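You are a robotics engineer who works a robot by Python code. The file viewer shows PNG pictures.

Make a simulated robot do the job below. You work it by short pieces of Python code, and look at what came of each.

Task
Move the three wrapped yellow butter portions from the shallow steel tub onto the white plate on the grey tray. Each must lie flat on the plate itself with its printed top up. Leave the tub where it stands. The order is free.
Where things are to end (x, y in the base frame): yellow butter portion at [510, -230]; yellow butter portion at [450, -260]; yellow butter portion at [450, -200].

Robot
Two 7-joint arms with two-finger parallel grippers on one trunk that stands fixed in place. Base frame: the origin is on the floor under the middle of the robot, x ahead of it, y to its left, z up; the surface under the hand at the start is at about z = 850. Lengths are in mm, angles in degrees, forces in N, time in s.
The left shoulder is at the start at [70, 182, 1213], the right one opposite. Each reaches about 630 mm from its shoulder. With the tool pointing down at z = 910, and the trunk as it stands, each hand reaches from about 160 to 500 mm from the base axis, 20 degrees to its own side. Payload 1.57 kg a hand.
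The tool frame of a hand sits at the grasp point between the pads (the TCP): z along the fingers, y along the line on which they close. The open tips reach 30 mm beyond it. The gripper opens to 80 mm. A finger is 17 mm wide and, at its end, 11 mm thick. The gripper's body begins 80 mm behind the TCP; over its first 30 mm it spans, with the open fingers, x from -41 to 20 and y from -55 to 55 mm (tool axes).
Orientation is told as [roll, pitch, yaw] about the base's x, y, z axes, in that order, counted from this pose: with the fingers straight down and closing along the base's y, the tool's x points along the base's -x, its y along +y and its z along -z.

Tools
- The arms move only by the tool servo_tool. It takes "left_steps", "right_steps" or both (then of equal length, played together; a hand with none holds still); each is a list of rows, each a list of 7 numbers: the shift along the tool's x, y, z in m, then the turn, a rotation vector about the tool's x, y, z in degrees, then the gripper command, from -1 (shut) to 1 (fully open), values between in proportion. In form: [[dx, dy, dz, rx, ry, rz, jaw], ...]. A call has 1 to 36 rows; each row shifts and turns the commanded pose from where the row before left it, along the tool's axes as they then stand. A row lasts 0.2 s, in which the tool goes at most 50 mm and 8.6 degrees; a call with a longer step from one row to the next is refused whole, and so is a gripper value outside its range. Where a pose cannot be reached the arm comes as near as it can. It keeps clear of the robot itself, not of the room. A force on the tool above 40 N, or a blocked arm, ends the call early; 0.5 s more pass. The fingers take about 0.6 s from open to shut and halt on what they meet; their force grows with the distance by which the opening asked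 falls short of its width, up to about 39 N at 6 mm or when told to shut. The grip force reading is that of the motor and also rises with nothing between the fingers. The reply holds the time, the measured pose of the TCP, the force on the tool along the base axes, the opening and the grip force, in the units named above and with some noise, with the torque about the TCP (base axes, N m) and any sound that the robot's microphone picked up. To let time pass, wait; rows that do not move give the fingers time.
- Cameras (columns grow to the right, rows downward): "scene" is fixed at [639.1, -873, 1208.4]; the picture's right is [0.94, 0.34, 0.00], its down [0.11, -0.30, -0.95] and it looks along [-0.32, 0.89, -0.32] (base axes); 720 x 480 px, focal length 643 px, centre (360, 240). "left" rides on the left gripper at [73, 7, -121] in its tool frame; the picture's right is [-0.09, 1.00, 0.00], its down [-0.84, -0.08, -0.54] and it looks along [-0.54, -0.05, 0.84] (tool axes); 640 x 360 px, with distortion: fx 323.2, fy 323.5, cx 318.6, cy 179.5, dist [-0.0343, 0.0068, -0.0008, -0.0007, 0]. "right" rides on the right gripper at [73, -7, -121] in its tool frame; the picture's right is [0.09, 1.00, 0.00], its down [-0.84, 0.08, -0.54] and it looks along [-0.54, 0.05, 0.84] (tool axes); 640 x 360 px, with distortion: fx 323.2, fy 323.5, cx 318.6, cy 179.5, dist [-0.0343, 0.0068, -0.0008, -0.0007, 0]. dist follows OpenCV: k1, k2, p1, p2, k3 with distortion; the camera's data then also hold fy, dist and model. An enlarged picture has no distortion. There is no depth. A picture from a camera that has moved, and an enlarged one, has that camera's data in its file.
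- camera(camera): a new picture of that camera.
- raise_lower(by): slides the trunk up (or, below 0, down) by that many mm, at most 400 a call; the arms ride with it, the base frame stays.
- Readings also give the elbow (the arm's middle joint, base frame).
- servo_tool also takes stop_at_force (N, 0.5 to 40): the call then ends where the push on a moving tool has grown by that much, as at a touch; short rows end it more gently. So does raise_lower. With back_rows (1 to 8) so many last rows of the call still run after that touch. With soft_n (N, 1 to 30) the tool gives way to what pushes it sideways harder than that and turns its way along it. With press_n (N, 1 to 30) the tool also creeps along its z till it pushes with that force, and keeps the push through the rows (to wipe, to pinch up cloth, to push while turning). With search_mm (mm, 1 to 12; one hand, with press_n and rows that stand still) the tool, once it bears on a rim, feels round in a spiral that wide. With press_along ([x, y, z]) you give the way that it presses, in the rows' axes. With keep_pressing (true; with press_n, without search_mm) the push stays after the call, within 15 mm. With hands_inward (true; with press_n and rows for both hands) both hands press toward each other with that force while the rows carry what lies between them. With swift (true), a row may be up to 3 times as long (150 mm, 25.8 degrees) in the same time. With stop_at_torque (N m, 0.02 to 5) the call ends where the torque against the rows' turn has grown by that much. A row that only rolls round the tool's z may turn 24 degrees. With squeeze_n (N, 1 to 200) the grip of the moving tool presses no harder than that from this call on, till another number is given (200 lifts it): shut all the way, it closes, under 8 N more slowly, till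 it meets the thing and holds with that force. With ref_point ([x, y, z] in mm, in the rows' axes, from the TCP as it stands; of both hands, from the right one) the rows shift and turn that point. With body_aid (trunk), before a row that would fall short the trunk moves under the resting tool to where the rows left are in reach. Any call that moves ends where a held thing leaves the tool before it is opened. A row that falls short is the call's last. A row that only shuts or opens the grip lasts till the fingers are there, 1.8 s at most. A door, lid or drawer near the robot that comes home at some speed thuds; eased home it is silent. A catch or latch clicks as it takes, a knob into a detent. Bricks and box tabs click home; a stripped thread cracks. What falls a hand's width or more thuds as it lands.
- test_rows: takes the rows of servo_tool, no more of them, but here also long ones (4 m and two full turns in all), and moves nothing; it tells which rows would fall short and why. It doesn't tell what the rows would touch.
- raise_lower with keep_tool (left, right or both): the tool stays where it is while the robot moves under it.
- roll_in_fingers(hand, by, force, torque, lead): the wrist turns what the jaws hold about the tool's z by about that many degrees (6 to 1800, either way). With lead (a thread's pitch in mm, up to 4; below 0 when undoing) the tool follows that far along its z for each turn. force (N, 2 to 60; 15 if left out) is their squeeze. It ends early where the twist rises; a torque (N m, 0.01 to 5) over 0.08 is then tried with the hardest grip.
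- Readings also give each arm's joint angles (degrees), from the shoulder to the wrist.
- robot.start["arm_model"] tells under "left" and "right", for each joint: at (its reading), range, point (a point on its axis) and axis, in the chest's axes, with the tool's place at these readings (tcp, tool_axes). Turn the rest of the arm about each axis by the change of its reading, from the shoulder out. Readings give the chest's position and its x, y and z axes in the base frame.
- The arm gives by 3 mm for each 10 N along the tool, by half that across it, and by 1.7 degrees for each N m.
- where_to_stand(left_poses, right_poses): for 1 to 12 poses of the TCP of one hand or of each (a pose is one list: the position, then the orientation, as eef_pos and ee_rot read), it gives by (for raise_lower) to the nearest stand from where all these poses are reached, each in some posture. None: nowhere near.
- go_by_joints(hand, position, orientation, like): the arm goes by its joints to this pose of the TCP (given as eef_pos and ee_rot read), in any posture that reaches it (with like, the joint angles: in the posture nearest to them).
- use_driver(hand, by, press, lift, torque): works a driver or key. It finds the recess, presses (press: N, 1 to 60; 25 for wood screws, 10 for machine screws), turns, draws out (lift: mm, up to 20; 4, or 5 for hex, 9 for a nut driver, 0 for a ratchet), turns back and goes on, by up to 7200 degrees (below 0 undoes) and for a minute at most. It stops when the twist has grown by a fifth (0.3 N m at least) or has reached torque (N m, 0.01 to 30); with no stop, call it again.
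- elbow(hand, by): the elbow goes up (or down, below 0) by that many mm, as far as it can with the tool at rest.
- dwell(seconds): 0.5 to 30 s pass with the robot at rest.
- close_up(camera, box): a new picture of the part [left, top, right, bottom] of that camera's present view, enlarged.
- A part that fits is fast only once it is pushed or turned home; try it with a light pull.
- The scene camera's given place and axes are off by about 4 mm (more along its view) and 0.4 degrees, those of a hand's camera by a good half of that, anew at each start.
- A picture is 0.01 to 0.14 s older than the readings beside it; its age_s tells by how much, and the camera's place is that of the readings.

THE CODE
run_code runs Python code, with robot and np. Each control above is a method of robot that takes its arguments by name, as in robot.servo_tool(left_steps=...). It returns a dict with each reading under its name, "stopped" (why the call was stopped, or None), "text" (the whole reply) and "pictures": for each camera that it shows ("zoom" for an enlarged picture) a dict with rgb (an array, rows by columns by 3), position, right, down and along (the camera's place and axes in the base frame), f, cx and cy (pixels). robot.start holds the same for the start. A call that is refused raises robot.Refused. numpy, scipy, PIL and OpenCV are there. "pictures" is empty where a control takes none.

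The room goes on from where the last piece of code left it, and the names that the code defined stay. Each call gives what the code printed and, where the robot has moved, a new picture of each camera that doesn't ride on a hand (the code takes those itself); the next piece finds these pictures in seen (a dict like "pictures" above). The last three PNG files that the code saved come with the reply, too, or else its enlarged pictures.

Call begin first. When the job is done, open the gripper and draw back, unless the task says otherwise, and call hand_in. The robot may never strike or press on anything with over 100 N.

Request:
begin()

```text
The code runs in /workdir/runs/start0.
t: 0.0
left_eef_pos: [375.3, 58.3, 1163.4]
left_ee_rot: [0.0, 0.1, 0.0]
left_ft_force: [1.0, 0.9, -0.5]
left_moment: [-0.01, -0.01, 0.0]
left_grip_width: 80.1
left_gripper_force: 0.1
left_joint angles: [107.5, 13.9, -72.2, 73.6, -78.7, 115.2, -115.1]
left_elbow: [276.6, 213.6, 1285.8]
right_eef_pos: [388.7, -249.6, 1082.1]
right_ee_rot: [0.1, 0.1, 0.0]
right_ft_force: [-0.4, 0.3, 0.1]
right_moment: [0.03, -0.03, -0.02]
right_grip_width: 80.1
right_gripper_force: 0.1
right_joint angles: [89.4, 52.2, -68.0, 88.6, -91.0, 111.4, -143.8]
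right_elbow: [218.4, -341.7, 1219.6]
trunk travel left (down, up): [-850.0, 90.0]
chest position: [3.9, -0.7, 1213.5]
chest axes: [[1.0, -0.0002, -0.0031], [0.0002, 1.0, 0.001], [0.0031, -0.001, 1.0]]
at 0 s; pictures: scene
```

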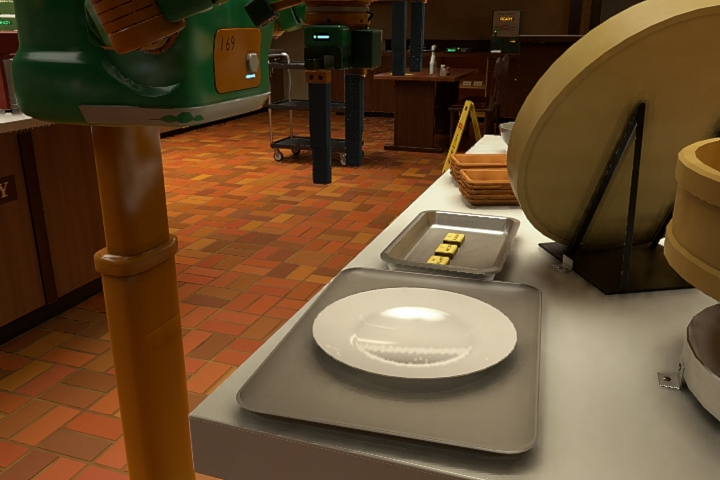

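```python
from PIL import Image
import cv2
def save(p,name):
    Image.fromarray(p['rgb']).save(name)
print(robot.start.keys())
L=robot.camera(camera='left'); R=robot.camera(camera='right')
print(L['text'])
pl=L['pictures']['left']; pr=R['pictures']['right']
print({k:v for k,v in pl.items() if k!='rgb'})
print({k:v for k,v in pr.items() if k!='rgb'})
save(pl,'l.png'); save(pr,'r.png')
z=robot.close_up(camera='scene',box=[370,195,530,295])
print({k:v for k,v in z['pictures']['zoom'].items() if k!='rgb'})
save(z['pictures']['zoom'],'z.png')
print(robot.start['arm_model'])
```

```text
dict_keys(['stopped', 'text', 't', 'left_eef_pos', 'left_ee_rot', 'left_ft_force', 'left_moment', 'left_grip_width', 'left_gripper_force', 'left_joint angles', 'left_elbow', 'right_eef_pos', 'right_ee_rot', 'right_ft_force', 'right_moment', 'right_grip_width', 'right_gripper_force', 'right_joint angles', 'right_elbow', 'trunk travel left (down, up)', 'chest position', 'chest axes', 'pictures', 'arm_model'])
taken
{'position': array([ 303.4,   65.6, 1286.6]), 'right': array([0.0915, 0.9958, 0.0011]), 'down': array([ 0.8366, -0.0775,  0.5423]), 'along': array([ 0.5401, -0.0487, -0.8402]), 'f': 323.2, 'cx': 318.6, 'cy': 179.5, 'fy': 323.5, 'dist': array([-0.0343,  0.0068, -0.0008, -0.0007,  0.    ]), 'model': 'radial', 'age_s': 0.021}
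{'position': array([ 315.5, -257.4, 1203.4]), 'right': array([-0.0908,  0.9959,  0.0011]), 'down': array([0.8367, 0.0757, 0.5424]), 'along': array([ 0.5401,  0.0502, -0.8401]), 'f': 323.2, 'cx': 318.6, 'cy': 179.5, 'fy': 323.5, 'dist': array([-0.0343,  0.0068, -0.0008, -0.0007,  0.    ]), 'model': 'radial', 'age_s': 0.037}
{'position': array([ 639.1, -873. , 1208.4]), 'right': array([0.9411, 0.3382, 0.    ]), 'down': array([ 0.1071, -0.2979, -0.9486]), 'along': array([-0.3208,  0.8927, -0.3166]), 'f': 2894.2, 'cx': -45.0, 'cy': 217.5, 'age_s': 0.11}
{'left': {'at': [107.53, 13.91, -72.23, 73.55, -78.72, 115.24, -115.12], 'range': [[-66.0, 170.0], [-23.0, 147.0], [-147.0, 147.0], [2.0, 144.0], [-164.0, 164.0], [-115.0, 115.0], [-172.0, 172.0]], 'point': [[66.3, 131.0, -0.1], [66.3, 183.3, -0.2], [126.9, 199.0, 19.1], [271.0, 215.1, 72.3], [314.7, 173.4, 104.1], [367.1, 61.2, 163.0], [367.4, 61.1, 108.1]], 'axis': [[0.0, -1.0, 0.001], [-0.3041, 0.001, 0.9526], [-0.9247, -0.2407, -0.2949], [0.3595, -0.2971, -0.8846], [-0.382, 0.8181, -0.43], [0.9053, 0.4248, 0.004], [-0.0053, 0.0019, 1.0]], 'slides': [False, False, False, False, False, False, False], 'tcp': [368.2, 60.8, -46.9], 'tool_axes': [[-1.0, -0.0003, -0.0053], [-0.0003, 1.0, -0.0019], [0.0053, -0.0019, -1.0]]}, 'right': {'at': [89.45, 52.17, -68.03, 88.59, -91.01, 111.43, -143.84], 'range': [[-66.0, 170.0], [-23.0, 147.0], [-147.0, 147.0], [2.0, 144.0], [-164.0, 164.0], [-115.0, 115.0], [-172.0, 172.0]], 'point': [[66.3, -128.6, 0.1], [66.3, -180.8, 0.2], [106.4, -232.5, 0.0], [216.7, -340.6, 7.7], [278.4, -323.1, 31.2], [381.1, -247.8, 81.8], [381.4, -247.8, 26.8]], 'axis': [[0.0, -1.0, 0.001], [-0.0066, -0.001, -1.0], [0.6133, -0.7899, -0.0032], [-0.2894, -0.2285, 0.9295], [0.7498, 0.5495, 0.3685], [-0.5898, 0.8075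, -0.004], [0.0052, -0.0012, -1.0]], 'slides': [False, False, False, False, False, False, False], 'tcp': [382.2, -248.0, -128.2], 'tool_axes': [[-1.0, 0.0003, -0.0052], [0.0003, 1.0, -0.0012], [0.0052, -0.0012, -1.0]]}}
at 0 s; pictures: l.png, r.png, z.png
```

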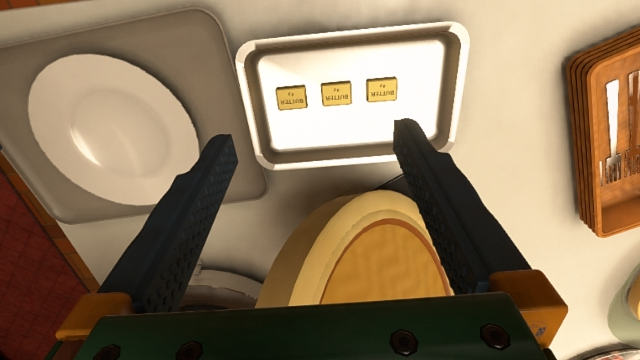

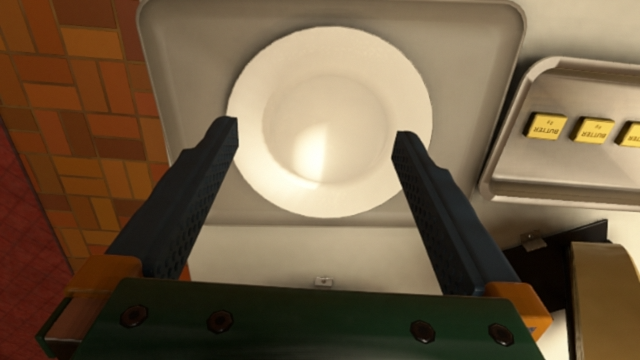

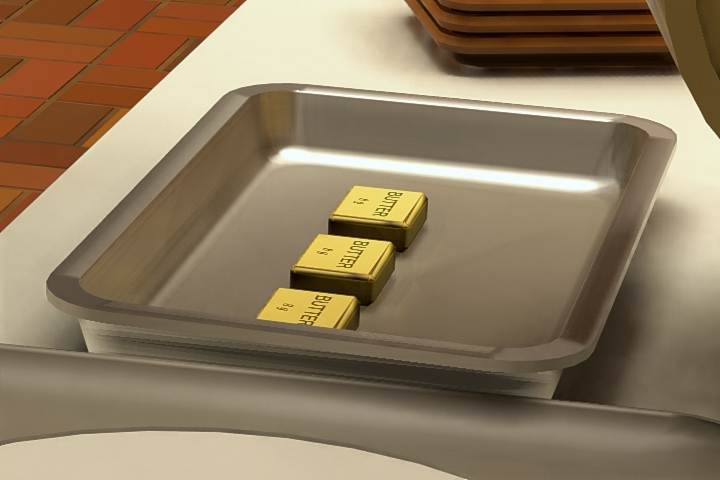

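```python
from scipy.spatial.transform import Rotation as Rot
def ray(p,u,v):
    if 'dist' in p and p.get('dist') is not None:
        K=np.array([[p['f'],0,p['cx']],[0,p.get('fy',p['f']),p['cy']],[0,0,1]])
        x,y=cv2.undistortPoints(np.array([[[u,v]]],float),K,np.array(p['dist'],float))[0,0]
    else:
        x=(u-p['cx'])/p['f']; y=(v-p['cy'])/p.get('fy',p['f'])
    d=np.array(p['right'])*x+np.array(p['down'])*y+np.array(p['along'])
    return np.array(p['position'],float), d/np.linalg.norm(d)
def onz(p,u,v,z):
    o,d=ray(p,u,v); return o+d*(z-o[2])/d[2]
def tri(obs):
    A=np.zeros((3,3)); b=np.zeros(3); rs=[ray(*o) for o in obs]
    for o,d in rs:
        M=np.eye(3)-np.outer(d,d); A+=M; b+=M@o
    X=np.linalg.solve(A,b)
    return X,[round(float(np.linalg.norm(np.cross(X-o,d))),2) for o,d in rs]
def proj(p,X):
    X=np.array(X,float)-p['position']
    c=np.array([X@p['right'],X@p['down'],X@p['along']])
    x,y=c[0]/c[2],c[1]/c[2]
    if p.get('dist') is not None:
        k1,k2,p1,p2,k3=p['dist']; r2=x*x+y*y; g=1+k1*r2+k2*r2*r2+k3*r2**3
        x,y=x*g+2*p1*x*y+p2*(r2+2*x*x), y*g+p1*(r2+2*y*y)+2*p2*x*y
    return np.array([p['f']*x+p['cx'],p.get('fy',p['f'])*y+p['cy']])
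np.set_printoptions(precision=1,suppress=True)
zs=z['pictures']['zoom']
ps=robot.start['pictures']['scene']
print(tri([(pl,292,97),(pr,547,126),(zs,306,309)]))
print(tri([(pl,337,93),(pr,595,130),(zs,346,255)]))
print(tri([(pl,382,90),(zs,380,205)]))
zl=robot.close_up(camera='left',box=[260,50,420,140])['pictures']['zoom']; save(zl,'zl.png')
zr=robot.close_up(camera='right',box=[480,85,640,175])['pictures']['zoom']; save(zr,'zr.png')
zp=robot.close_up(camera='scene',box=[295,250,535,410])['pictures']['zoom']; save(zp,'zp.png')
```

```text
(array([439.4,  17.8, 870.3]), [0.68, 5.1, 5.15])
(array([439.5,  77.6, 869.6]), [0.29, 5.44, 5.45])
(array([441.4, 136.8, 873.1]), [1.93, 1.93])
at 0 s; pictures: zl.png, zr.png, zp.png
```

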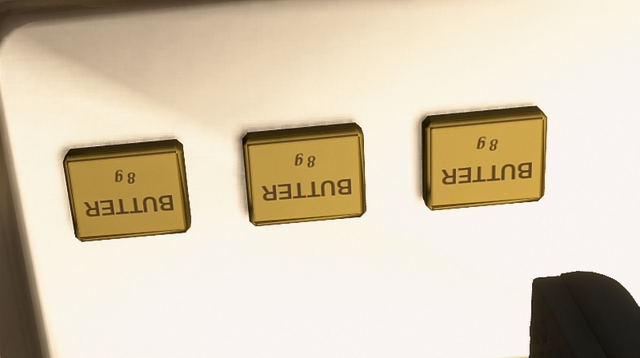

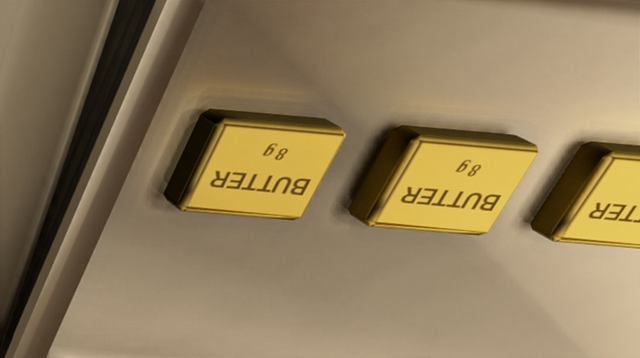

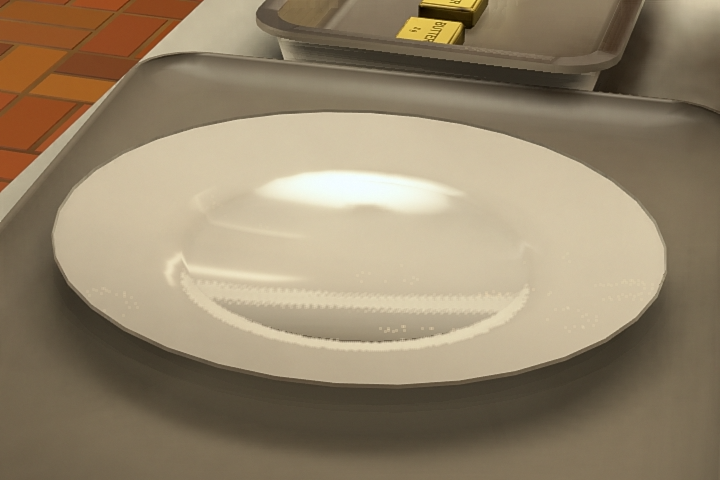

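```python
print('butter corners tri')
# top-face corners (zl, zr)
for a,b in [((70,163),(223,123)),((178,152),(343,135)),((186,228),(299,216)),((80,237),(182,206)),((248,146),(420,138)),((357,135),(535,152)),((361,213),(486,232)),((254,222),(370,221))]:
    print(tri([(zl,*a),(zr,*b)]))
print('plate rim')
for zz in (868,873,878):
    pts=[onz(pr,u,v,zz) for u,v in [(330,27),(330,217),(227,115),(433,120)]]
    pts2=[onz(zp,u,v,zz) for u,v in [(345,111),(380,386),(52,242),(667,262)]]
    print(zz,np.array(pts)[:,:2].tolist().__repr__()[:0],np.array(pts)[:,:2].ravel(),np.array(pts2)[:,:2].ravel())
print('inner',[onz(pr,u,v,860)[:2] for u,v in [(328,72),(328,185),(263,125),(392,125)]])
print('tub', [onz(pl,u,v,885)[:2] for u,v in [(238,45),(466,22),(450,155),(262,170)]])
print(tri([(pl,243,43),(pr,537,60),(zs,58,305)]))
for name,hand,poses in [('b1 down','right',[[440,18,885,0,0,0]]),('b1 t15','right',[[440,18,885,0,-15,0]]),('b2 t20','right',[[440,78,885,0,-20,0]]),('b3 t30','right',[[440,137,885,0,-30,0]]),('b3 t35','right',[[440,137,885,0,-35,0]]),('A down','right',[[510,-230,890,0,0,0]]),('A t15','right',[[510,-230,890,0,-15,0]]),('b1 L','left',[[440,18,885,0,0,0]]),('b3 L','left',[[440,137,885,0,0,90]])]:
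    try:
        r=robot.where_to_stand(**{hand+'_poses':poses}); print(name,r['text'])
    except Exception as e: print(name,e)
```

```text
butter corners tri
(array([427.9,  -0.6, 864.7]), [2.39, 2.39])
(array([427.7,  35.7, 865.2]), [2.04, 2.04])
(array([453.8,  35.5, 865.6]), [2.09, 2.09])
(array([453.9,  -1.2, 865.3]), [2.01, 2.01])
(array([427.3,  59.1, 865. ]), [2.66, 2.66])
(array([427.7,  95.2, 865.1]), [1.97, 1.97])
(array([454. ,  95.5, 865.6]), [2.18, 2.18])
(array([454. ,  58.9, 864.7]), [2.24, 2.24])
plate rim
868  [ 358.3 -242.2  589.1 -216.8  456.4 -345.1  441.5 -118. ] [ 427.6  -81.6  503.6 -310.7  355.3 -248.9  584.1 -184.8]
873  [ 357.6 -242.4  585.  -217.4  454.3 -343.8  439.6 -120. ] [ 430.7  -93.2  505.6 -318.9  359.5 -258.1  584.9 -194.9]
878  [ 357.  -242.6  581.  -218.   452.2 -342.5  437.7 -122.1] [ 433.8 -104.9  507.6 -327.2  363.6 -267.2  585.7 -205. ]
inner [array([ 402.5, -239.2]), array([ 543.5, -224.1]), array([ 468.3, -306.8]), array([ 454.9, -160. ])]
tub [array([366.3, -34.5]), array([364.9, 229. ]), array([537.7, 231.8]), array([537.7, -38. ])]
(array([367.9, -31.3, 879.3]), [2.8, 5.23, 5.68])
b1 down by: None
b1 t15 by: 0.0
b2 t20 by: None
b3 t30 by: None
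b3 t35 by: None
A down by: None
A t15 by: -100.0
b1 L by: None
b3 L by: -100.0
at 0 s; pictures: scene
```

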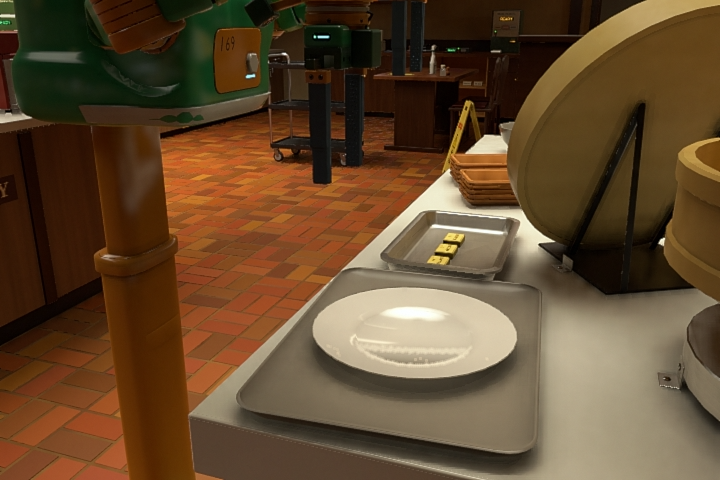

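```python
from scipy.optimize import least_squares
AM=robot.start['arm_model']
R0=np.diag([-1.,1,-1])
def Rof(rpy): return Rot.from_euler('xyz',rpy,degrees=True).as_matrix()@R0
def rpyof(R): return Rot.from_matrix(R@R0.T).as_euler('xyz',degrees=True)
def fk(hand,q,chest=np.array([3.9,-0.7,1213.5]),full=False):
    m=AM[hand]; R=np.eye(3); t=np.zeros(3); pts=[]
    for i in range(7):
        a=np.array(m['axis'][i]); a=a/np.linalg.norm(a); p=np.array(m['point'][i])
        pts.append(R@p+t+chest)
        Ri=Rot.from_rotvec(a*np.radians(q[i]-m['at'][i])).as_matrix()
        t=R@(p-Ri@p)+t; R=R@Ri
    P=R@np.array(m['tcp'])+t+chest; T=R@np.array(m['tool_axes']).T
    return (P,T,pts) if full else (P,T)
def ik(hand,P,R,cz,q0=None,margin=3):
    m=AM[hand]; rg=np.array(m['range']); q0=np.array(m['at'] if q0 is None else q0,float)
    lo,hi=rg[:,0]+margin,rg[:,1]-margin
    q0=np.clip(q0,lo+.01,hi-.01); ch=np.array([3.9,-0.7,cz])
    def f(q):
        p,T=fk(hand,q,ch)
        return np.r_[p-P,200*Rot.from_matrix(T@R.T).as_rotvec(),0.003*(q-q0)]
    s=least_squares(f,q0,bounds=(lo,hi),max_nfev=60)
    return s.x,float(np.linalg.norm(s.fun[:6]))
for q4 in (2,10,20,30,40):
    q=np.array(AM['right']['at']); q[3]=q4
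    P,T,pts=fk('right',q,full=True); print(q4,np.linalg.norm(pts[5]-pts[1]))
for name,hand,p in [('b1 t15','right',[440,18,885,0,-15,0]),('b2 t20','right',[440,78,885,0,-20,0]),('b2 t30','right',[440,78,885,0,-30,0]),('b3 t35','right',[440,137,885,0,-35,0]),('A t15','right',[510,-230,890,0,-15,0]),('b1 L','left',[440,18,885,0,0,0]),('b3 L','left',[440,137,885,0,0,90])]:
    for cz in (1213,1113):
        q,e=ik(hand,np.array(p[:3]),Rof(p[3:]),cz); print(name,cz,q,round(e,1))
```

```text
2 420.7205956023774
10 422.30340715925945
20 421.393293138019
30 417.2812334697245
40 409.9986768255323
b1 t15 1213 [  69.    -4.3  -91.6   54.6 -121.    71.3 -115.4] 0.0
b1 t15 1113 [  80.1   -0.3  -81.8   67.5 -115.9   87.8 -113.5] 0.0
b2 t20 1213 [  66.   -20.   -90.    38.2 -129.3   67.9 -114.1] 3.6
b2 t20 1113 [  82.2  -15.7  -86.9   52.6 -117.7   82.3 -110.5] 0.0
b2 t30 1213 [  63.9  -16.4  -95.5   50.8 -141.4   68.7  -99.6] 0.0
b2 t30 1113 [  83.   -11.6  -94.1   67.8 -125.1   80.6  -96.3] 0.0
b3 t35 1213 [  57.1  -20.   -90.    51.  -156.9   66.8  -97.4] 29.1
b3 t35 1113 [  76.7  -20.   -90.    61.1 -138.1   79.5  -95.9] 19.2
A t15 1213 [  68.1   27.3  -77.8   43.5 -109.2   63.  -162.7] 0.0
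A t15 1113 [  79.8   34.2  -74.9   58.1 -107.7   79.6 -157.3] 0.0
b1 L 1213 [  72.5  -13.9  -92.    18.8  -97.8   74.9 -145.9] 0.0
b1 L 1113 [  86.1   -2.4  -87.6   45.   -94.5   89.2 -132.7] 0.0
b3 L 1213 [  70.5   20.5  -86.3   56.8 -103.6   77.5  -52.8] 0.0
b3 L 1113 [ 83.3  25.4 -83.2  68.2 -97.   91.6 -47.7] 0.0
at 0 s; pictures: none, as the robot has not moved
```

```python
S={'r':robot.start}
def upd(r):
    if 'left_eef_pos' in r: S['r']=r
    return r
def pose(hand):
    r=S['r']; return np.array(r[hand+'_eef_pos'],float),Rof(r[hand+'_ee_rot'])
def mkrows(P0,Ra,P1,Rb,jaw,step=30,astep=6,nmin=1):
    rv=Rot.from_matrix(Ra.T@Rb).as_rotvec(degrees=True)
    n=int(max(nmin,np.ceil(np.linalg.norm(P1-P0)/step),np.ceil(np.linalg.norm(rv)/astep)))
    rows=[];R=Ra.copy()
    for i in range(n):
        d=R.T@((P1-P0)/n)/1000
        rows.append([*map(float,d),*map(float,rv/n),float(jaw)])
        R=R@Rot.from_rotvec(rv/n,degrees=True).as_matrix()
    return rows
def path(hand,wps,jaw,**k):
    P,R=pose(hand); rows=[]
    for w in wps:
        P1=np.array(w[:3],float); R1=Rof(w[3:6]); rows+=mkrows(P,R,P1,R1,jaw,**k); P,R=P1,R1
    return rows
def show(r,hand):
    print(hand,'t',r['t'],'pos',r[hand+'_eef_pos'],'rot',r[hand+'_ee_rot'],'F',r[hand+'_ft_force'],'w',r[hand+'_grip_width'],'gf',r[hand+'_gripper_force'],'\n   q',r[hand+'_joint angles'],'elb',r[hand+'_elbow'],'chest',r['chest position'],'stopped',r['stopped'])
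def go(hand,wps,jaw,step=30,astep=6,nmin=1,**kw):
    rows=path(hand,wps,jaw,step=step,astep=astep,nmin=nmin)
    r=upd(robot.servo_tool(**{hand+'_steps':rows},**kw)); show(r,hand); return r
def test(hand,wps,jaw=1,**k):
    r=robot.test_rows(**{hand+'_steps':path(hand,wps,jaw,**k)}); print(r['text']); return r
def jw(w): return w/40-1
def cam(c,name=None):
    p=robot.camera(camera=c)['pictures'][c]
    if name: save(p,name)
    return p
def zoom(c,box,name=None):
    p=robot.close_up(camera=c,box=[int(b) for b in box])['pictures']['zoom']
    if name: save(p,name)
    return p
for name,hand,poses in [('b1 y90','right',[[440,10,885,0,-15,90]]),('b1 y90 20','right',[[440,8,885,0,-20,90]]),('relay y60','right',[[420,20,885,0,-15,60]]),('relay L','left',[[420,30,885,0,-15,-30]]),('b2 L','left',[[432,78,885,0,-15,0]]),('b3 L','left',[[432,137,885,0,-15,0]]),('B','right',[[442,-260,890,0,-15,0]]),('A','right',[[502,-230,890,0,-15,0]])]:
    r=robot.where_to_stand(**{hand+'_poses':poses}); print(name,r['text'])
    p=poses[0]
    for cz in (1213,1113):
        q,e=ik(hand,np.array(p[:3]),Rof(p[3:]),cz); print('   ',cz,q,round(e,1))
test('left',[[340,270,1120,0,-15,0]])
```

```text
b1 y90 by: -100.0
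    1213 [  98.6    0.  -144.    84.8  -98.2   19.3 -169. ] 64.0
    1113 [ 116.7    4.7 -138.6   99.3  -90.    24.7 -169. ] 75.0
b1 y90 20 by: -100.0
    1213 [  97.5    3.5 -144.    85.5 -101.1   14.5 -169. ] 61.8
    1113 [ 118.4    5.3 -144.   100.6  -90.6   14.5 -169. ] 72.3
relay y60 by: 0.0
    1213 [  85.2    4.3 -119.2   71.   -90.    45.1 -169. ] 10.4
    1113 [  92.4   11.3 -100.6   80.3  -90.    65.2 -169. ] 8.2
relay L by: -100.0
    1213 [  71.2   17.1  -95.8   80.  -115.7   64.2 -141. ] 0.0
    1113 [  83.6   20.5  -88.    90.1 -105.5   78.4 -139.5] 0.0
b2 L by: -100.0
    1213 [  71.4   21.2  -95.6   81.3 -119.9   69.3 -112.7] 0.0
    1113 [  83.9   24.8  -88.3   91.3 -109.2   83.5 -112.7] 0.0
b3 L by: 0.0
    1213 [  70.5   33.8  -94.2   87.3 -119.4   66.8 -119.2] 0.0
    1113 [  82.9   37.8  -86.9   97.1 -108.6   81.9 -119.9] 0.0
B by: -100.0
    1213 [  60.9   51.2  -77.3   81.1 -114.3   64.4 -147.6] 0.0
    1113 [  73.8   56.   -72.4   90.5 -107.    81.6 -146.9] 0.0
A by: -100.0
    1213 [  67.1   30.7  -77.8   50.4 -110.6   63.8 -159. ] 0.0
    1113 [  78.9   36.8  -74.6   63.3 -108.1   80.3 -154.8] 0.0
every row is in reach
at 0 s; pictures: scene
```

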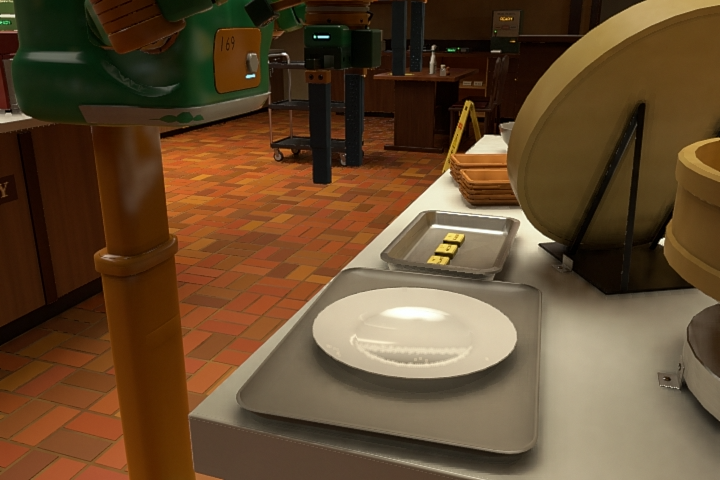

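```python
q0=[80,10,-85,60,-110,80,-20]
for p in ([440,10,885,0,15,-90],[440,10,960,0,15,-90],[425,24,885,0,15,-110],[502,-230,890,0,15,-180],[502,-230,960,0,15,-180],[442,-260,890,0,15,-180]):
    for cz in (1153,1113):
        q,e=ik('right',np.array(p[:3]),Rof(p[3:]),cz,q0); print(p,cz,q,round(e,1))
r=go('left',[[340,270,1120,0,-15,0]],1)
pl2=cam('left','l.png')
r=upd(robot.raise_lower(by=-80)); show(r,'right'); show(r,'left')
test('right',[[420,-200,1000,0,15,-90],[430,-20,980,0,15,-90],[440,10,885,0,15,-90]])
```

```text
[440, 10, 885, 0, 15, -90] 1153 [ 74.5   3.3 -77.6  49.9 -98.2  78.1 -46.1] 0.0
[440, 10, 885, 0, 15, -90] 1113 [ 79.4   4.5 -75.7  53.5 -96.1  83.3 -43.2] 0.0
[440, 10, 960, 0, 15, -90] 1153 [ 83.8   4.5 -73.8  54.1 -94.1  87.9 -41.8] 0.0
[440, 10, 960, 0, 15, -90] 1113 [ 89.3   3.3 -71.4  51.7 -92.   93.  -41.6] 0.0
[425, 24, 885, 0, 15, -110] 1153 [  73.4    7.2  -80.5   66.6 -104.7   75.4  -12.4] 0.0
[425, 24, 885, 0, 15, -110] 1113 [  78.4    7.9  -78.1   69.4 -101.6   80.7  -10.4] 0.0
[502, -230, 890, 0, 15, -180] 1153 [  73.9   35.6  -76.    60.6 -109.6   73.9   24.7] 0.0
[502, -230, 890, 0, 15, -180] 1113 [  79.1   36.8  -75.    63.3 -107.8   80.1   25.3] 0.0
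[502, -230, 960, 0, 15, -180] 1153 [  83.2   36.9  -74.1   63.6 -106.4   84.6   25.1] 0.0
[502, -230, 960, 0, 15, -180] 1113 [  89.1   35.8  -73.3   61.6 -104.6   90.3   23.9] 0.0
[442, -260, 890, 0, 15, -180] 1153 [  69.7   55.2  -76.4   88.4 -109.5   74.    33.5] 0.0
[442, -260, 890, 0, 15, -180] 1113 [  76.    56.3  -75.5   90.5 -105.8   80.4   33.5] 0.0
left t 2.8 pos [339.9, 270.6, 1119.6] rot [0.0, -15.1, -0.2] F [0.5, -0.5, 0.9] w 80.1 gf 0.1 
   q [111.8, 76.1, -83.4, 118.1, -82.4, 100.6, -137.4] elb [137.6, 389.9, 1240.5] chest [3.2, -0.5, 1212.4] stopped None
right t 4.3 pos [388.3, -248.2, 1002.5] rot [0.2, 0.1, 0.0] F [0.6, -0.4, -0.8] w 80.1 gf 0.1 
   q [89.4, 51.9, -67.8, 88.2, -91.1, 111.6, -144.0] elb [221.7, -342.0, 1139.4] chest [2.3, -1.1, 1131.6] stopped None
left t 4.3 pos [339.1, 271.1, 1040.9] rot [0.0, -15.1, -0.2] F [-0.2, 0.2, 0.0] w 80.1 gf 0.0 
   q [114.4, 76.1, -86.2, 118.0, -82.0, 100.1, -137.5] elb [138.2, 387.9, 1164.2] chest [2.3, -1.1, 1131.6] stopped None
every row is in reach
at 4 s; pictures: scene, l.png
```

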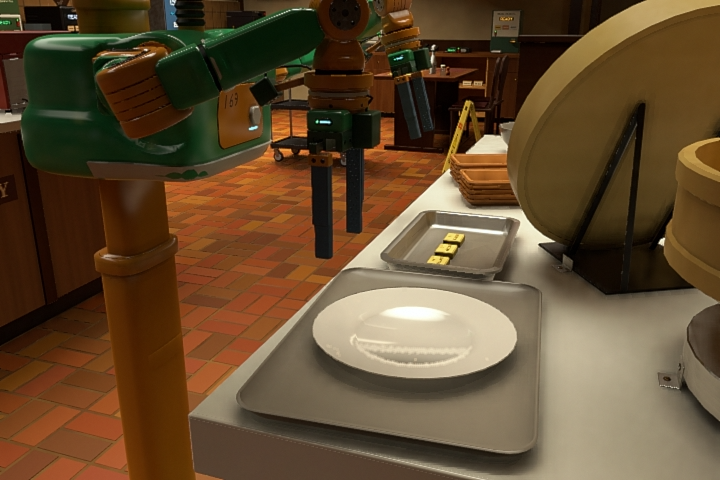

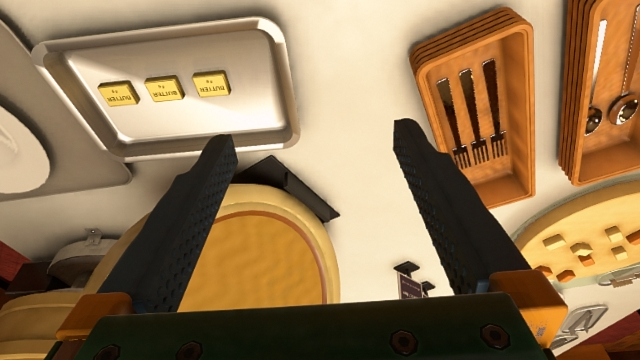

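```python
pp1=cam('right','r0.png')
r=go('right',[[440,-210,990,0,15,-90]],1)
pp2=cam('right','r1.png')
r=go('right',[[438,0,950,0,15,-90]],jw(52))
pb1=cam('right','r2.png')
```

```text
right t 8.7 pos [439.0, -211.1, 990.2] rot [-0.1, 14.6, -89.9] F [0.2, -0.7, 0.2] w 80.1 gf 0.1 
   q [94.1, 42.6, -79.4, 63.6, -79.5, 97.8, -66.6] elb [245.6, -314.9, 1151.0] chest [3.0, 0.5, 1132.0] stopped None
right t 10.8 pos [438.0, 2.1, 951.8] rot [0.3, 15.0, -89.8] F [0.4, 0.4, -0.8] w 52.1 gf 0.0 
   q [89.8, 9.0, -82.3, 59.6, -84.9, 84.6, -39.5] elb [289.4, -194.2, 1135.0] chest [2.6, 0.2, 1131.6] stopped None
at 11 s; pictures: scene, r0.png, r1.png, r2.png
```

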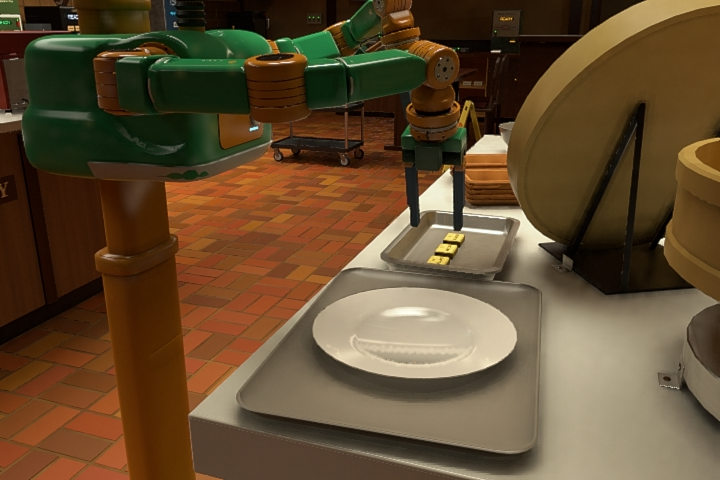

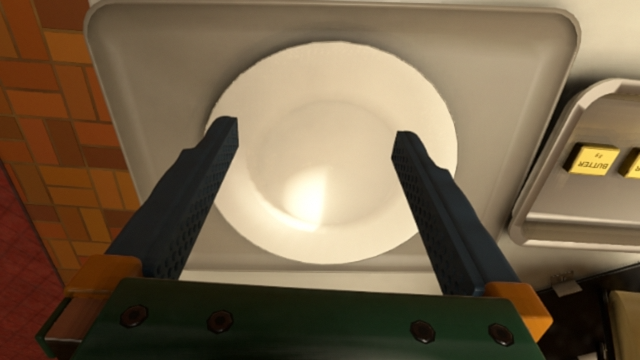

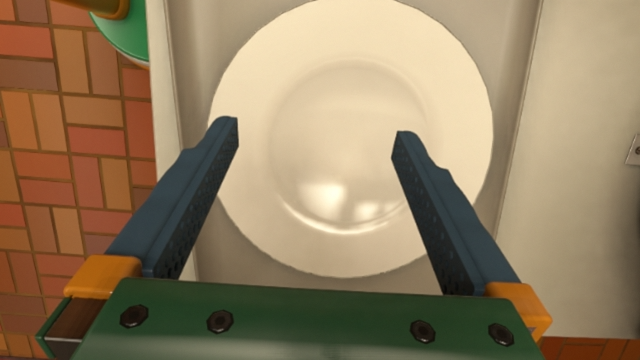

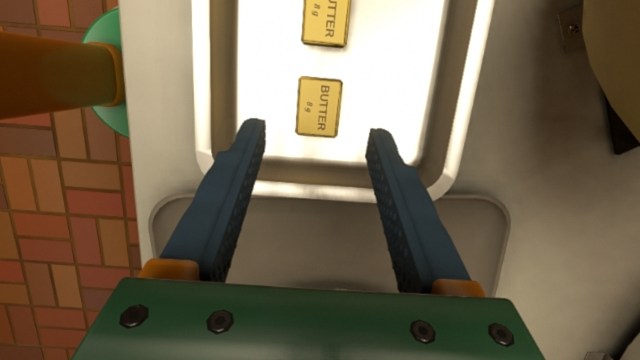

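```python
zb=zoom('right',[230,60,410,162],'zb.png')
def tool2base(hand,v):
    P,R=pose(hand); return P+R@np.array(v,float)
for v in ([0,26,30],[0,-26,30],[8.5,26,30],[8.5,-26,30],[-8.5,26,30],[-8.5,-26,30]):
    print(v,proj(zb,tool2base('right',v)))
# plate circle fit
rim=[(pr,[(330,27),(330,217),(227,115),(433,120)]),(pp1,[(330,41),(330,264),(457,150),(243,72),(410,65),(260,247),(400,246)]),(pp2,[(493,130),(345,277),(208,118),(250,35),(450,30),(260,251),(430,255)]),(zp,[(345,111),(380,386),(52,242),(667,262)])]
def f(x):
    return [np.linalg.norm(onz(p,u,v,x[2])[:2]-x[:2])-x[3] for p,l in rim for u,v in l]
s=least_squares(f,[470,-230,872,114]); print(s.x,s.fun)
print('well',[np.linalg.norm(onz(pp2,u,v,858)[:2]-s.x[:2]).round(1) for u,v in [(352,62),(272,145),(345,222),(345,232),(427,120)]])
```

```text
[0, 26, 30] [494.2 295.7]
[0, -26, 30] [140.7 267.1]
[8.5, 26, 30] [504.6 242.7]
[8.5, -26, 30] [141.1 212.4]
[-8.5, 26, 30] [484.3 346. ]
[-8.5, -26, 30] [140.4 318.9]
[ 467.4 -230.4  883.2  111.8] [-0.  -1.9  0.2 -1.1  1.1 -3.1 -3.7  1.8 -0.8 -1.5 -2.6 -1.6 -2.5 -0.3
  1.2  0.1 -0.2  1.6  5.7  1.6 -2.1  8.2]
well [np.float64(69.5), np.float64(64.4), np.float64(68.0), np.float64(78.2), np.float64(69.4)]
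at 11 s; pictures: zb.png
```

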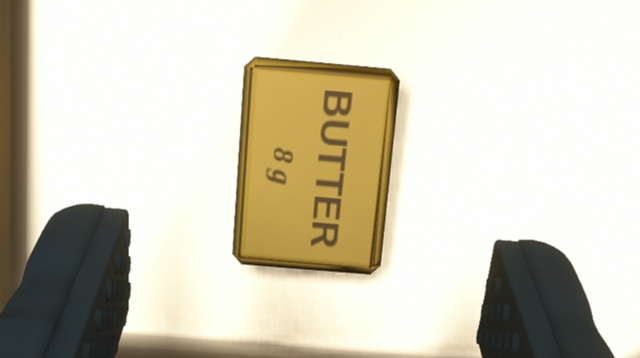

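```python
def rect(p,cs,z):
    X=np.array([onz(p,u,v,z) for u,v in cs]); c=X.mean(0)
    e=[X[(i+1)%4]-X[i] for i in range(4)]
    print('centre',c,'sides',[round(float(np.linalg.norm(a)),1) for a in e],'angles',[round(float(np.degrees(np.arctan2(a[1],a[0]))),1) for a in e]); return c
for zz in (860,864,868): rect(zb,[(245,56),(401,69),(380,275),(232,263)],zz)
print(tri([(zb,253,68),(zr,343,135)]),tri([(zb,391,77),(zr,299,216)]),tri([(zb,372,266),(zr,182,206)]),tri([(zb,242,257),(zr,223,123)]))
```

```text
centre [438.4  20.3 860. ] sides [30.0, 40.0, 30.0, 39.8] angles [0.5, -89.7, -179.9, 90.2]
centre [438.3  20.6 864. ] sides [29.4, 39.3, 29.5, 39.1] angles [0.5, -89.7, -179.9, 90.2]
centre [438.1  21.  868. ] sides [28.9, 38.6, 29.0, 38.4] angles [0.5, -89.7, -179.9, 90.2]
(array([425.8,  37.8, 862.6]), [0.72, 0.72]) (array([452.2,  38.5, 861.9]), [0.89, 0.89]) (array([452.6,   1.8, 860.9]), [0.96, 0.96]) (array([426. ,   1.7, 861.3]), [0.54, 0.54])
at 11 s; pictures: none, as the robot has not moved
```

```python
r=go('right',[[439.6,12.5,902,0,15,-90]],jw(46),step=15)
p=cam('right','r.png')
zb=zoom('right',[230,90,410,192],'zb.png')
zs2=zoom('scene',[380,200,500,280],'zs.png')
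```

```text
right t 12.8 pos [440.7, 13.1, 899.8] rot [-0.2, 15.1, -90.2] F [-0.1, -0.4, -0.2] w 46.0 gf 0.1 
   q [83.3, 5.4, -84.9, 54.0, -87.8, 78.4, -42.5] elb [289.7, -179.2, 1108.8] chest [2.7, 0.7, 1131.6] stopped None
at 13 s; pictures: scene, r.png, zb.png, zs.png
```

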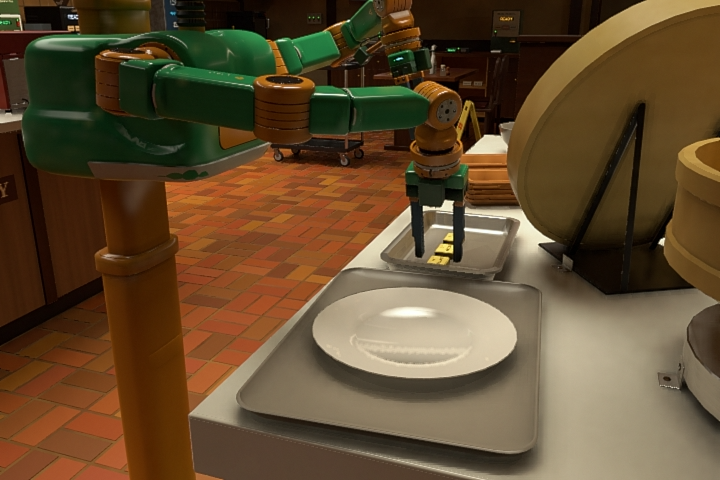

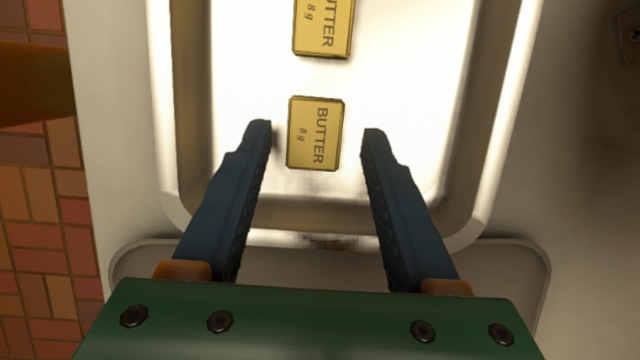

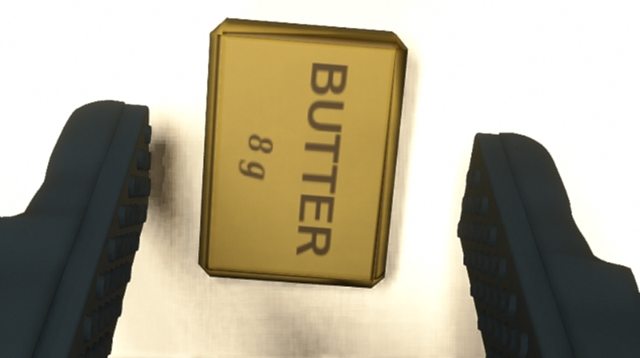

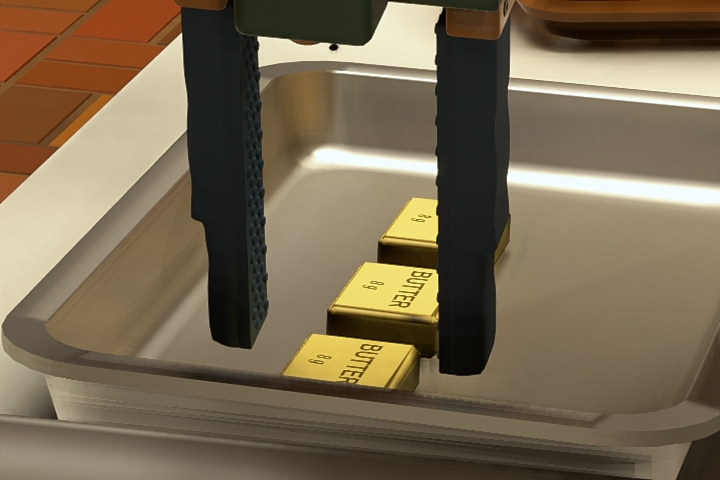

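```python
r=go('right',[[440,13,888,0,15,-90]],jw(46),step=4,stop_at_force=4)
r=go('right',[[440,13,878,0,15,-90]],jw(46),step=1,stop_at_force=3)
print(r['text'])
```

```text
right t 13.9 pos [439.7, 10.3, 888.9] rot [-0.2, 15.1, -90.2] F [0.2, 0.2, 0.2] w 46.0 gf 0.0 
   q [81.7, 5.9, -85.5, 54.6, -88.5, 76.9, -42.6] elb [287.8, -180.7, 1099.9] chest [2.6, 0.7, 1131.6] stopped None
right t 15.8 pos [440.4, 9.8, 885.8] rot [0.2, 15.2, -90.2] F [0.0, -0.2, 1.2] w 46.0 gf 0.0 
   q [81.3, 6.5, -85.7, 55.8, -89.0, 76.1, -42.0] elb [287.1, -183.0, 1098.8] chest [2.4, 0.7, 1131.6] stopped stopped in row 7 (right hand): the force on the tool changed by as much as was asked; the commanded pose now lies on the row's line, as far along as the tool got
t: 15.8
left_eef_pos: [338.9, 271.9, 1038.6]
left_ee_rot: [-0.1, -15.1, -0.1]
left_ft_force: [-0.1, 0.5, 0.4]
left_moment: [0.02, -0.01, -0.03]
left_grip_width: 80.1
left_gripper_force: 0.2
left_joint angles: [114.4, 76.0, -86.1, 117.9, -81.9, 100.2, -137.4]
left_elbow: [137.7, 386.5, 1164.5]
right_eef_pos: [440.4, 9.8, 885.8]
right_ee_rot: [0.2, 15.2, -90.2]
right_ft_force: [0.0, -0.2, 1.2]
right_moment: [-0.02, 0.01, -0.03]
right_grip_width: 46.0
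right_gripper_force: 0.0
right_joint angles: [81.3, 6.5, -85.7, 55.8, -89.0, 76.1, -42.0]
right_elbow: [287.1, -183.0, 1098.8]
right joints allow a turn about the tool's z of: [210.0, -130.0]
trunk travel left (down, up): [-769.0, 171.0]
chest position: [2.4, 0.7, 1131.6]
chest axes: [[1.0, 0.0, -0.0025], [0.0, 1.0, -0.0014], [0.0025, 0.0014, 1.0]]
stopped in row 7 (right hand): the force on the tool changed by as much as was asked; the commanded pose now lies on the row's line, as far along as the tool got
at 16 s; pictures: scene
```

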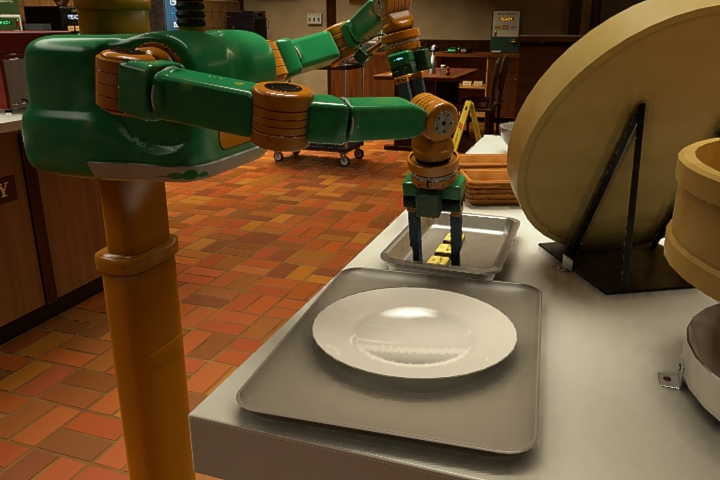

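```python
r=upd(robot.dwell(seconds=0.6)); show(r,'right')
zb=zoom('right',[230,90,410,192],'zb.png')
zs2=zoom('scene',[380,200,500,280],'zs.png')
```

```text
right t 16.4 pos [439.3, 10.2, 884.9] rot [0.2, 15.2, -90.2] F [0.2, 0.0, 0.8] w 46.0 gf 0.4 
   q [81.3, 6.1, -85.8, 55.3, -89.0, 76.1, -42.2] elb [287.2, -182.4, 1099.4] chest [2.4, 0.5, 1131.6] stopped None
at 16 s; pictures: scene, zb.png, zs.png
```

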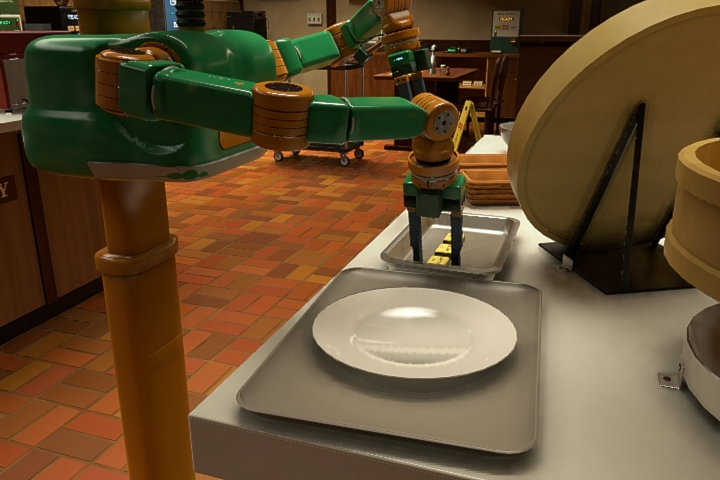

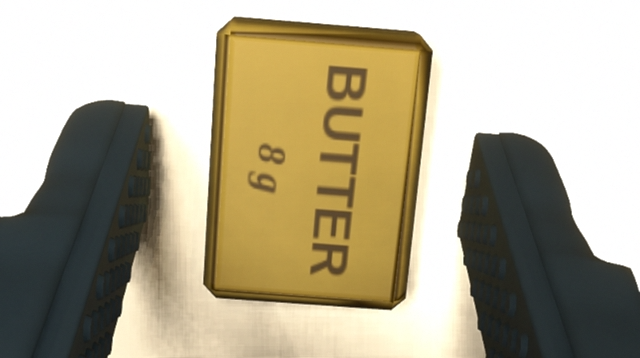

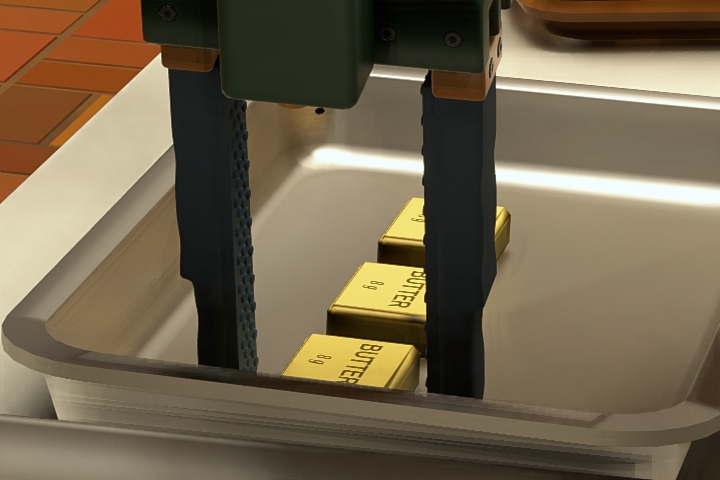

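```python
def rel(hand,d,jaw,step=30,nmin=1,extra=0,**kw):
    P,R=pose(hand)
    rows=mkrows(P,R,P+np.array(d,float),R,jaw,step=step,nmin=nmin)+[[0,0,0,0,0,0,float(jaw)]]*extra
    r=upd(robot.servo_tool(**{hand+'_steps':rows},**kw)); show(r,hand); return r
r=rel('right',[0.5,1.5,1.0],jw(46))
r=rel('right',[0,0,0],-1,extra=3,squeeze_n=7)
zb=zoom('right',[230,90,410,192],'zb0.png')
r=rel('right',[0,0,45],-1,step=10)
zb=zoom('right',[230,90,410,192],'zb.png')
zs2=zoom('scene',[380,180,500,260],'zs.png')
```

```text
right t 16.9 pos [440.4, 12.3, 887.5] rot [0.3, 15.2, -90.2] F [0.5, -0.1, 1.2] w 46.0 gf 0.1 
   q [81.5, 5.8, -85.7, 55.2, -88.9, 76.3, -42.0] elb [288.0, -182.1, 1099.5] chest [2.8, 3.2, 1132.5] stopped None
right t 19.0 pos [440.5, 12.0, 887.9] rot [0.2, 15.1, -89.9] F [0.5, 0.5, 1.9] w 29.5 gf 9.2 
   q [81.6, 5.6, -85.7, 54.7, -88.9, 76.5, -42.5] elb [286.7, -183.4, 1102.4] chest [2.4, 2.9, 1132.6] stopped None
right t 20.5 pos [440.2, 14.1, 931.4] rot [0.1, 15.0, -89.9] F [0.4, -0.2, -0.4] w 29.5 gf 9.0 
   q [87.4, 5.7, -83.3, 55.8, -86.2, 82.1, -40.8] elb [289.5, -184.2, 1123.0] chest [2.8, 3.2, 1132.5] stopped None
at 20 s; pictures: scene, zb0.png, zb.png, zs.png
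```

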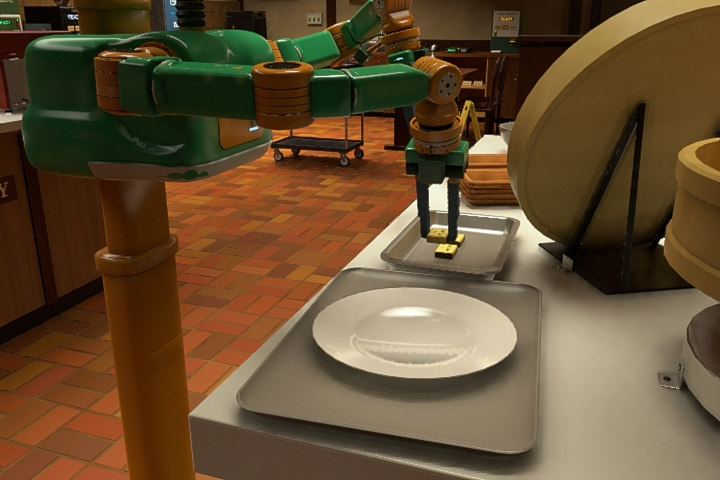

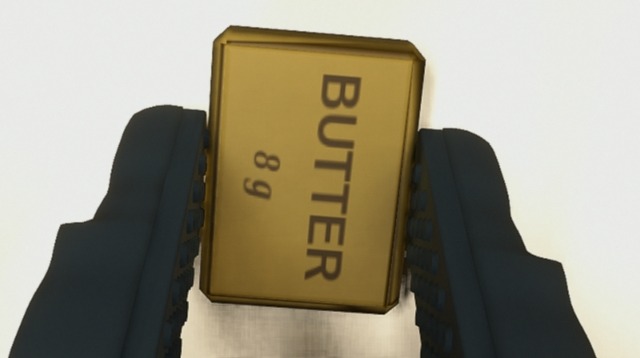

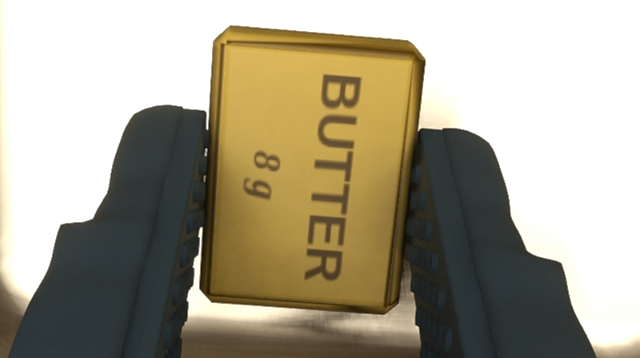

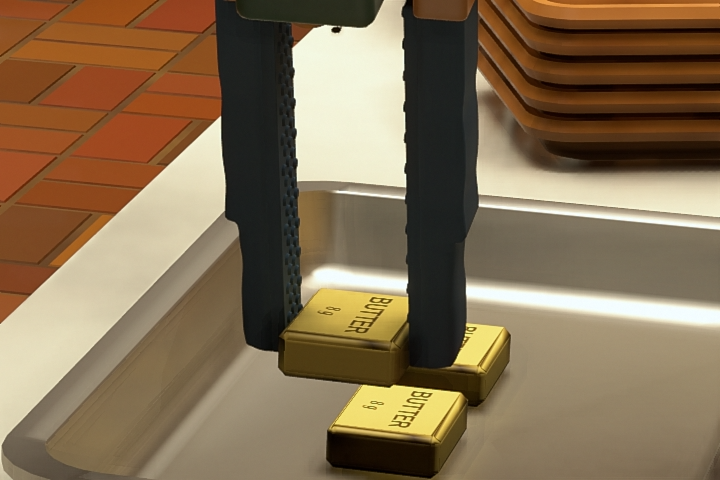

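```python
P,R=pose('right')
c=rect(zb,[(213,24),(426,40),(398,316),(198,302)],P[2]-25); print('offset',c-P)
wps=[[440,0,955,0,15,-90],[460,-150,955,0,15,-140],[502,-230,950,0,15,-180]]
test('right',wps,-1)
r=go('right',wps,-1,step=25,astep=5)
p=cam('right','r.png')
zs2=zoom('scene',[295,230,535,390],'zs.png')
```

```text
centre [439.1  21.5 906.4] sides [29.7, 40.6, 30.0, 40.4] angles [1.0, -89.0, -179.4, 90.5]
offset [ -1.1   7.4 -25. ]
every row is in reach
right t 25.6 pos [502.9, -231.3, 950.5] rot [-0.1, 15.2, -179.8] F [-0.3, -0.2, 0.0] w 29.5 gf 9.4 
   q [90.6, 38.8, -84.6, 65.3, -98.7, 81.6, 26.5] elb [253.3, -302.4, 1138.7] chest [3.1, 1.3, 1131.1] stopped None
at 26 s; pictures: scene, r.png, zs.png
```

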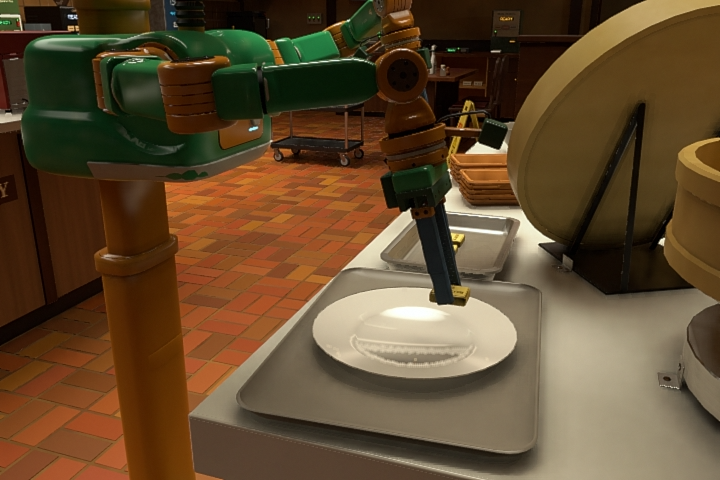

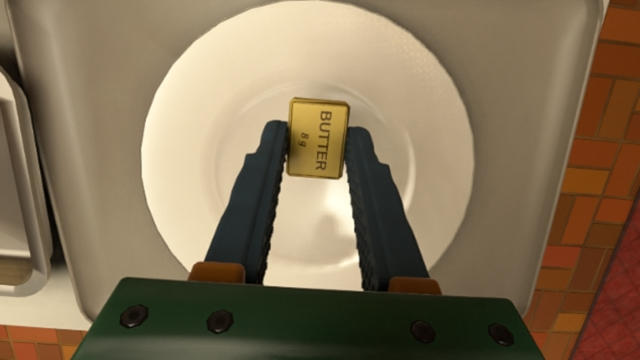

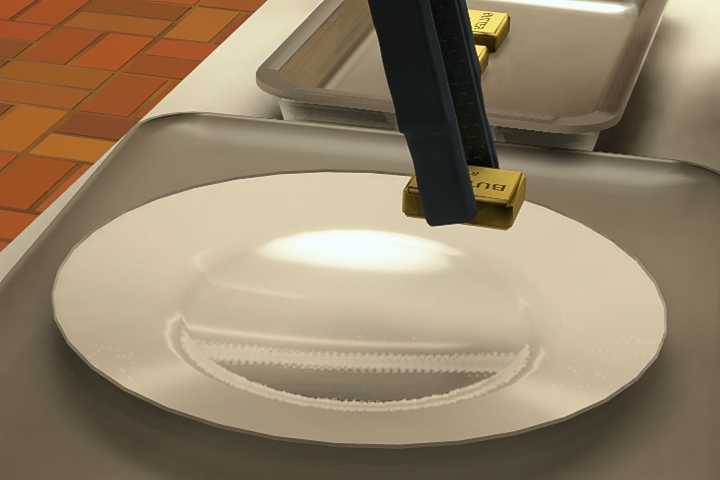

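```python
pp3=p
def rimpts(p,c0,z0,r0,angs):
    g=cv2.GaussianBlur(p['rgb'].astype(np.float32).mean(2),(0,0),0.8); out=[]
    for a in angs:
        rs=np.arange(r0-9,r0+9,0.25)
        uv=np.array([proj(p,[c0[0]+r*np.cos(a),c0[1]+r*np.sin(a),z0]) for r in rs])
        if uv.min()<2 or uv[:,0].max()>g.shape[1]-3 or uv[:,1].max()>g.shape[0]-3: continue
        v=cv2.remap(g,uv[:,0].astype(np.float32)[None],uv[:,1].astype(np.float32)[None],cv2.INTER_LINEAR)[0]
        if v[:8].mean()<150 or v[:8].mean()-v[-8:].mean()<20 or v[-8:].mean()<70: continue
        out.append(uv[np.argmin(np.diff(v))])
    return out
angs=np.radians(np.arange(0,360,8))
rim=[(q,rimpts(q,(470,-230),875,113,angs)) for q in (pr,pp1,pp2,pp3,pl)]
print([len(l) for _,l in rim])
s=least_squares(f,[470,-230,872,114],loss='soft_l1'); print(s.x,np.median(np.abs(s.fun)))
zz=zoom('right',[170,40,470,209],'z.png')
im=zz['rgb'].astype(np.float32); im=np.clip((im-150)*2.6,0,255).astype(np.uint8).copy()
for rr in (55,60,65,70):
    for a in np.radians(np.arange(0,360,6)):
        u,v=proj(zz,[s.x[0]+rr*np.cos(a),s.x[1]+rr*np.sin(a),858]); cv2.circle(im,(int(u),int(v)),1,(255,0,0) if rr%10==0 else (0,0,255),-1)
Image.fromarray(im).save('z2.png')
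```

```text
[37, 34, 30, 26, 24]
[ 468.1 -231.5  879.7  112. ] 1.0161509015227779
at 26 s; pictures: z.png, z2.png
```

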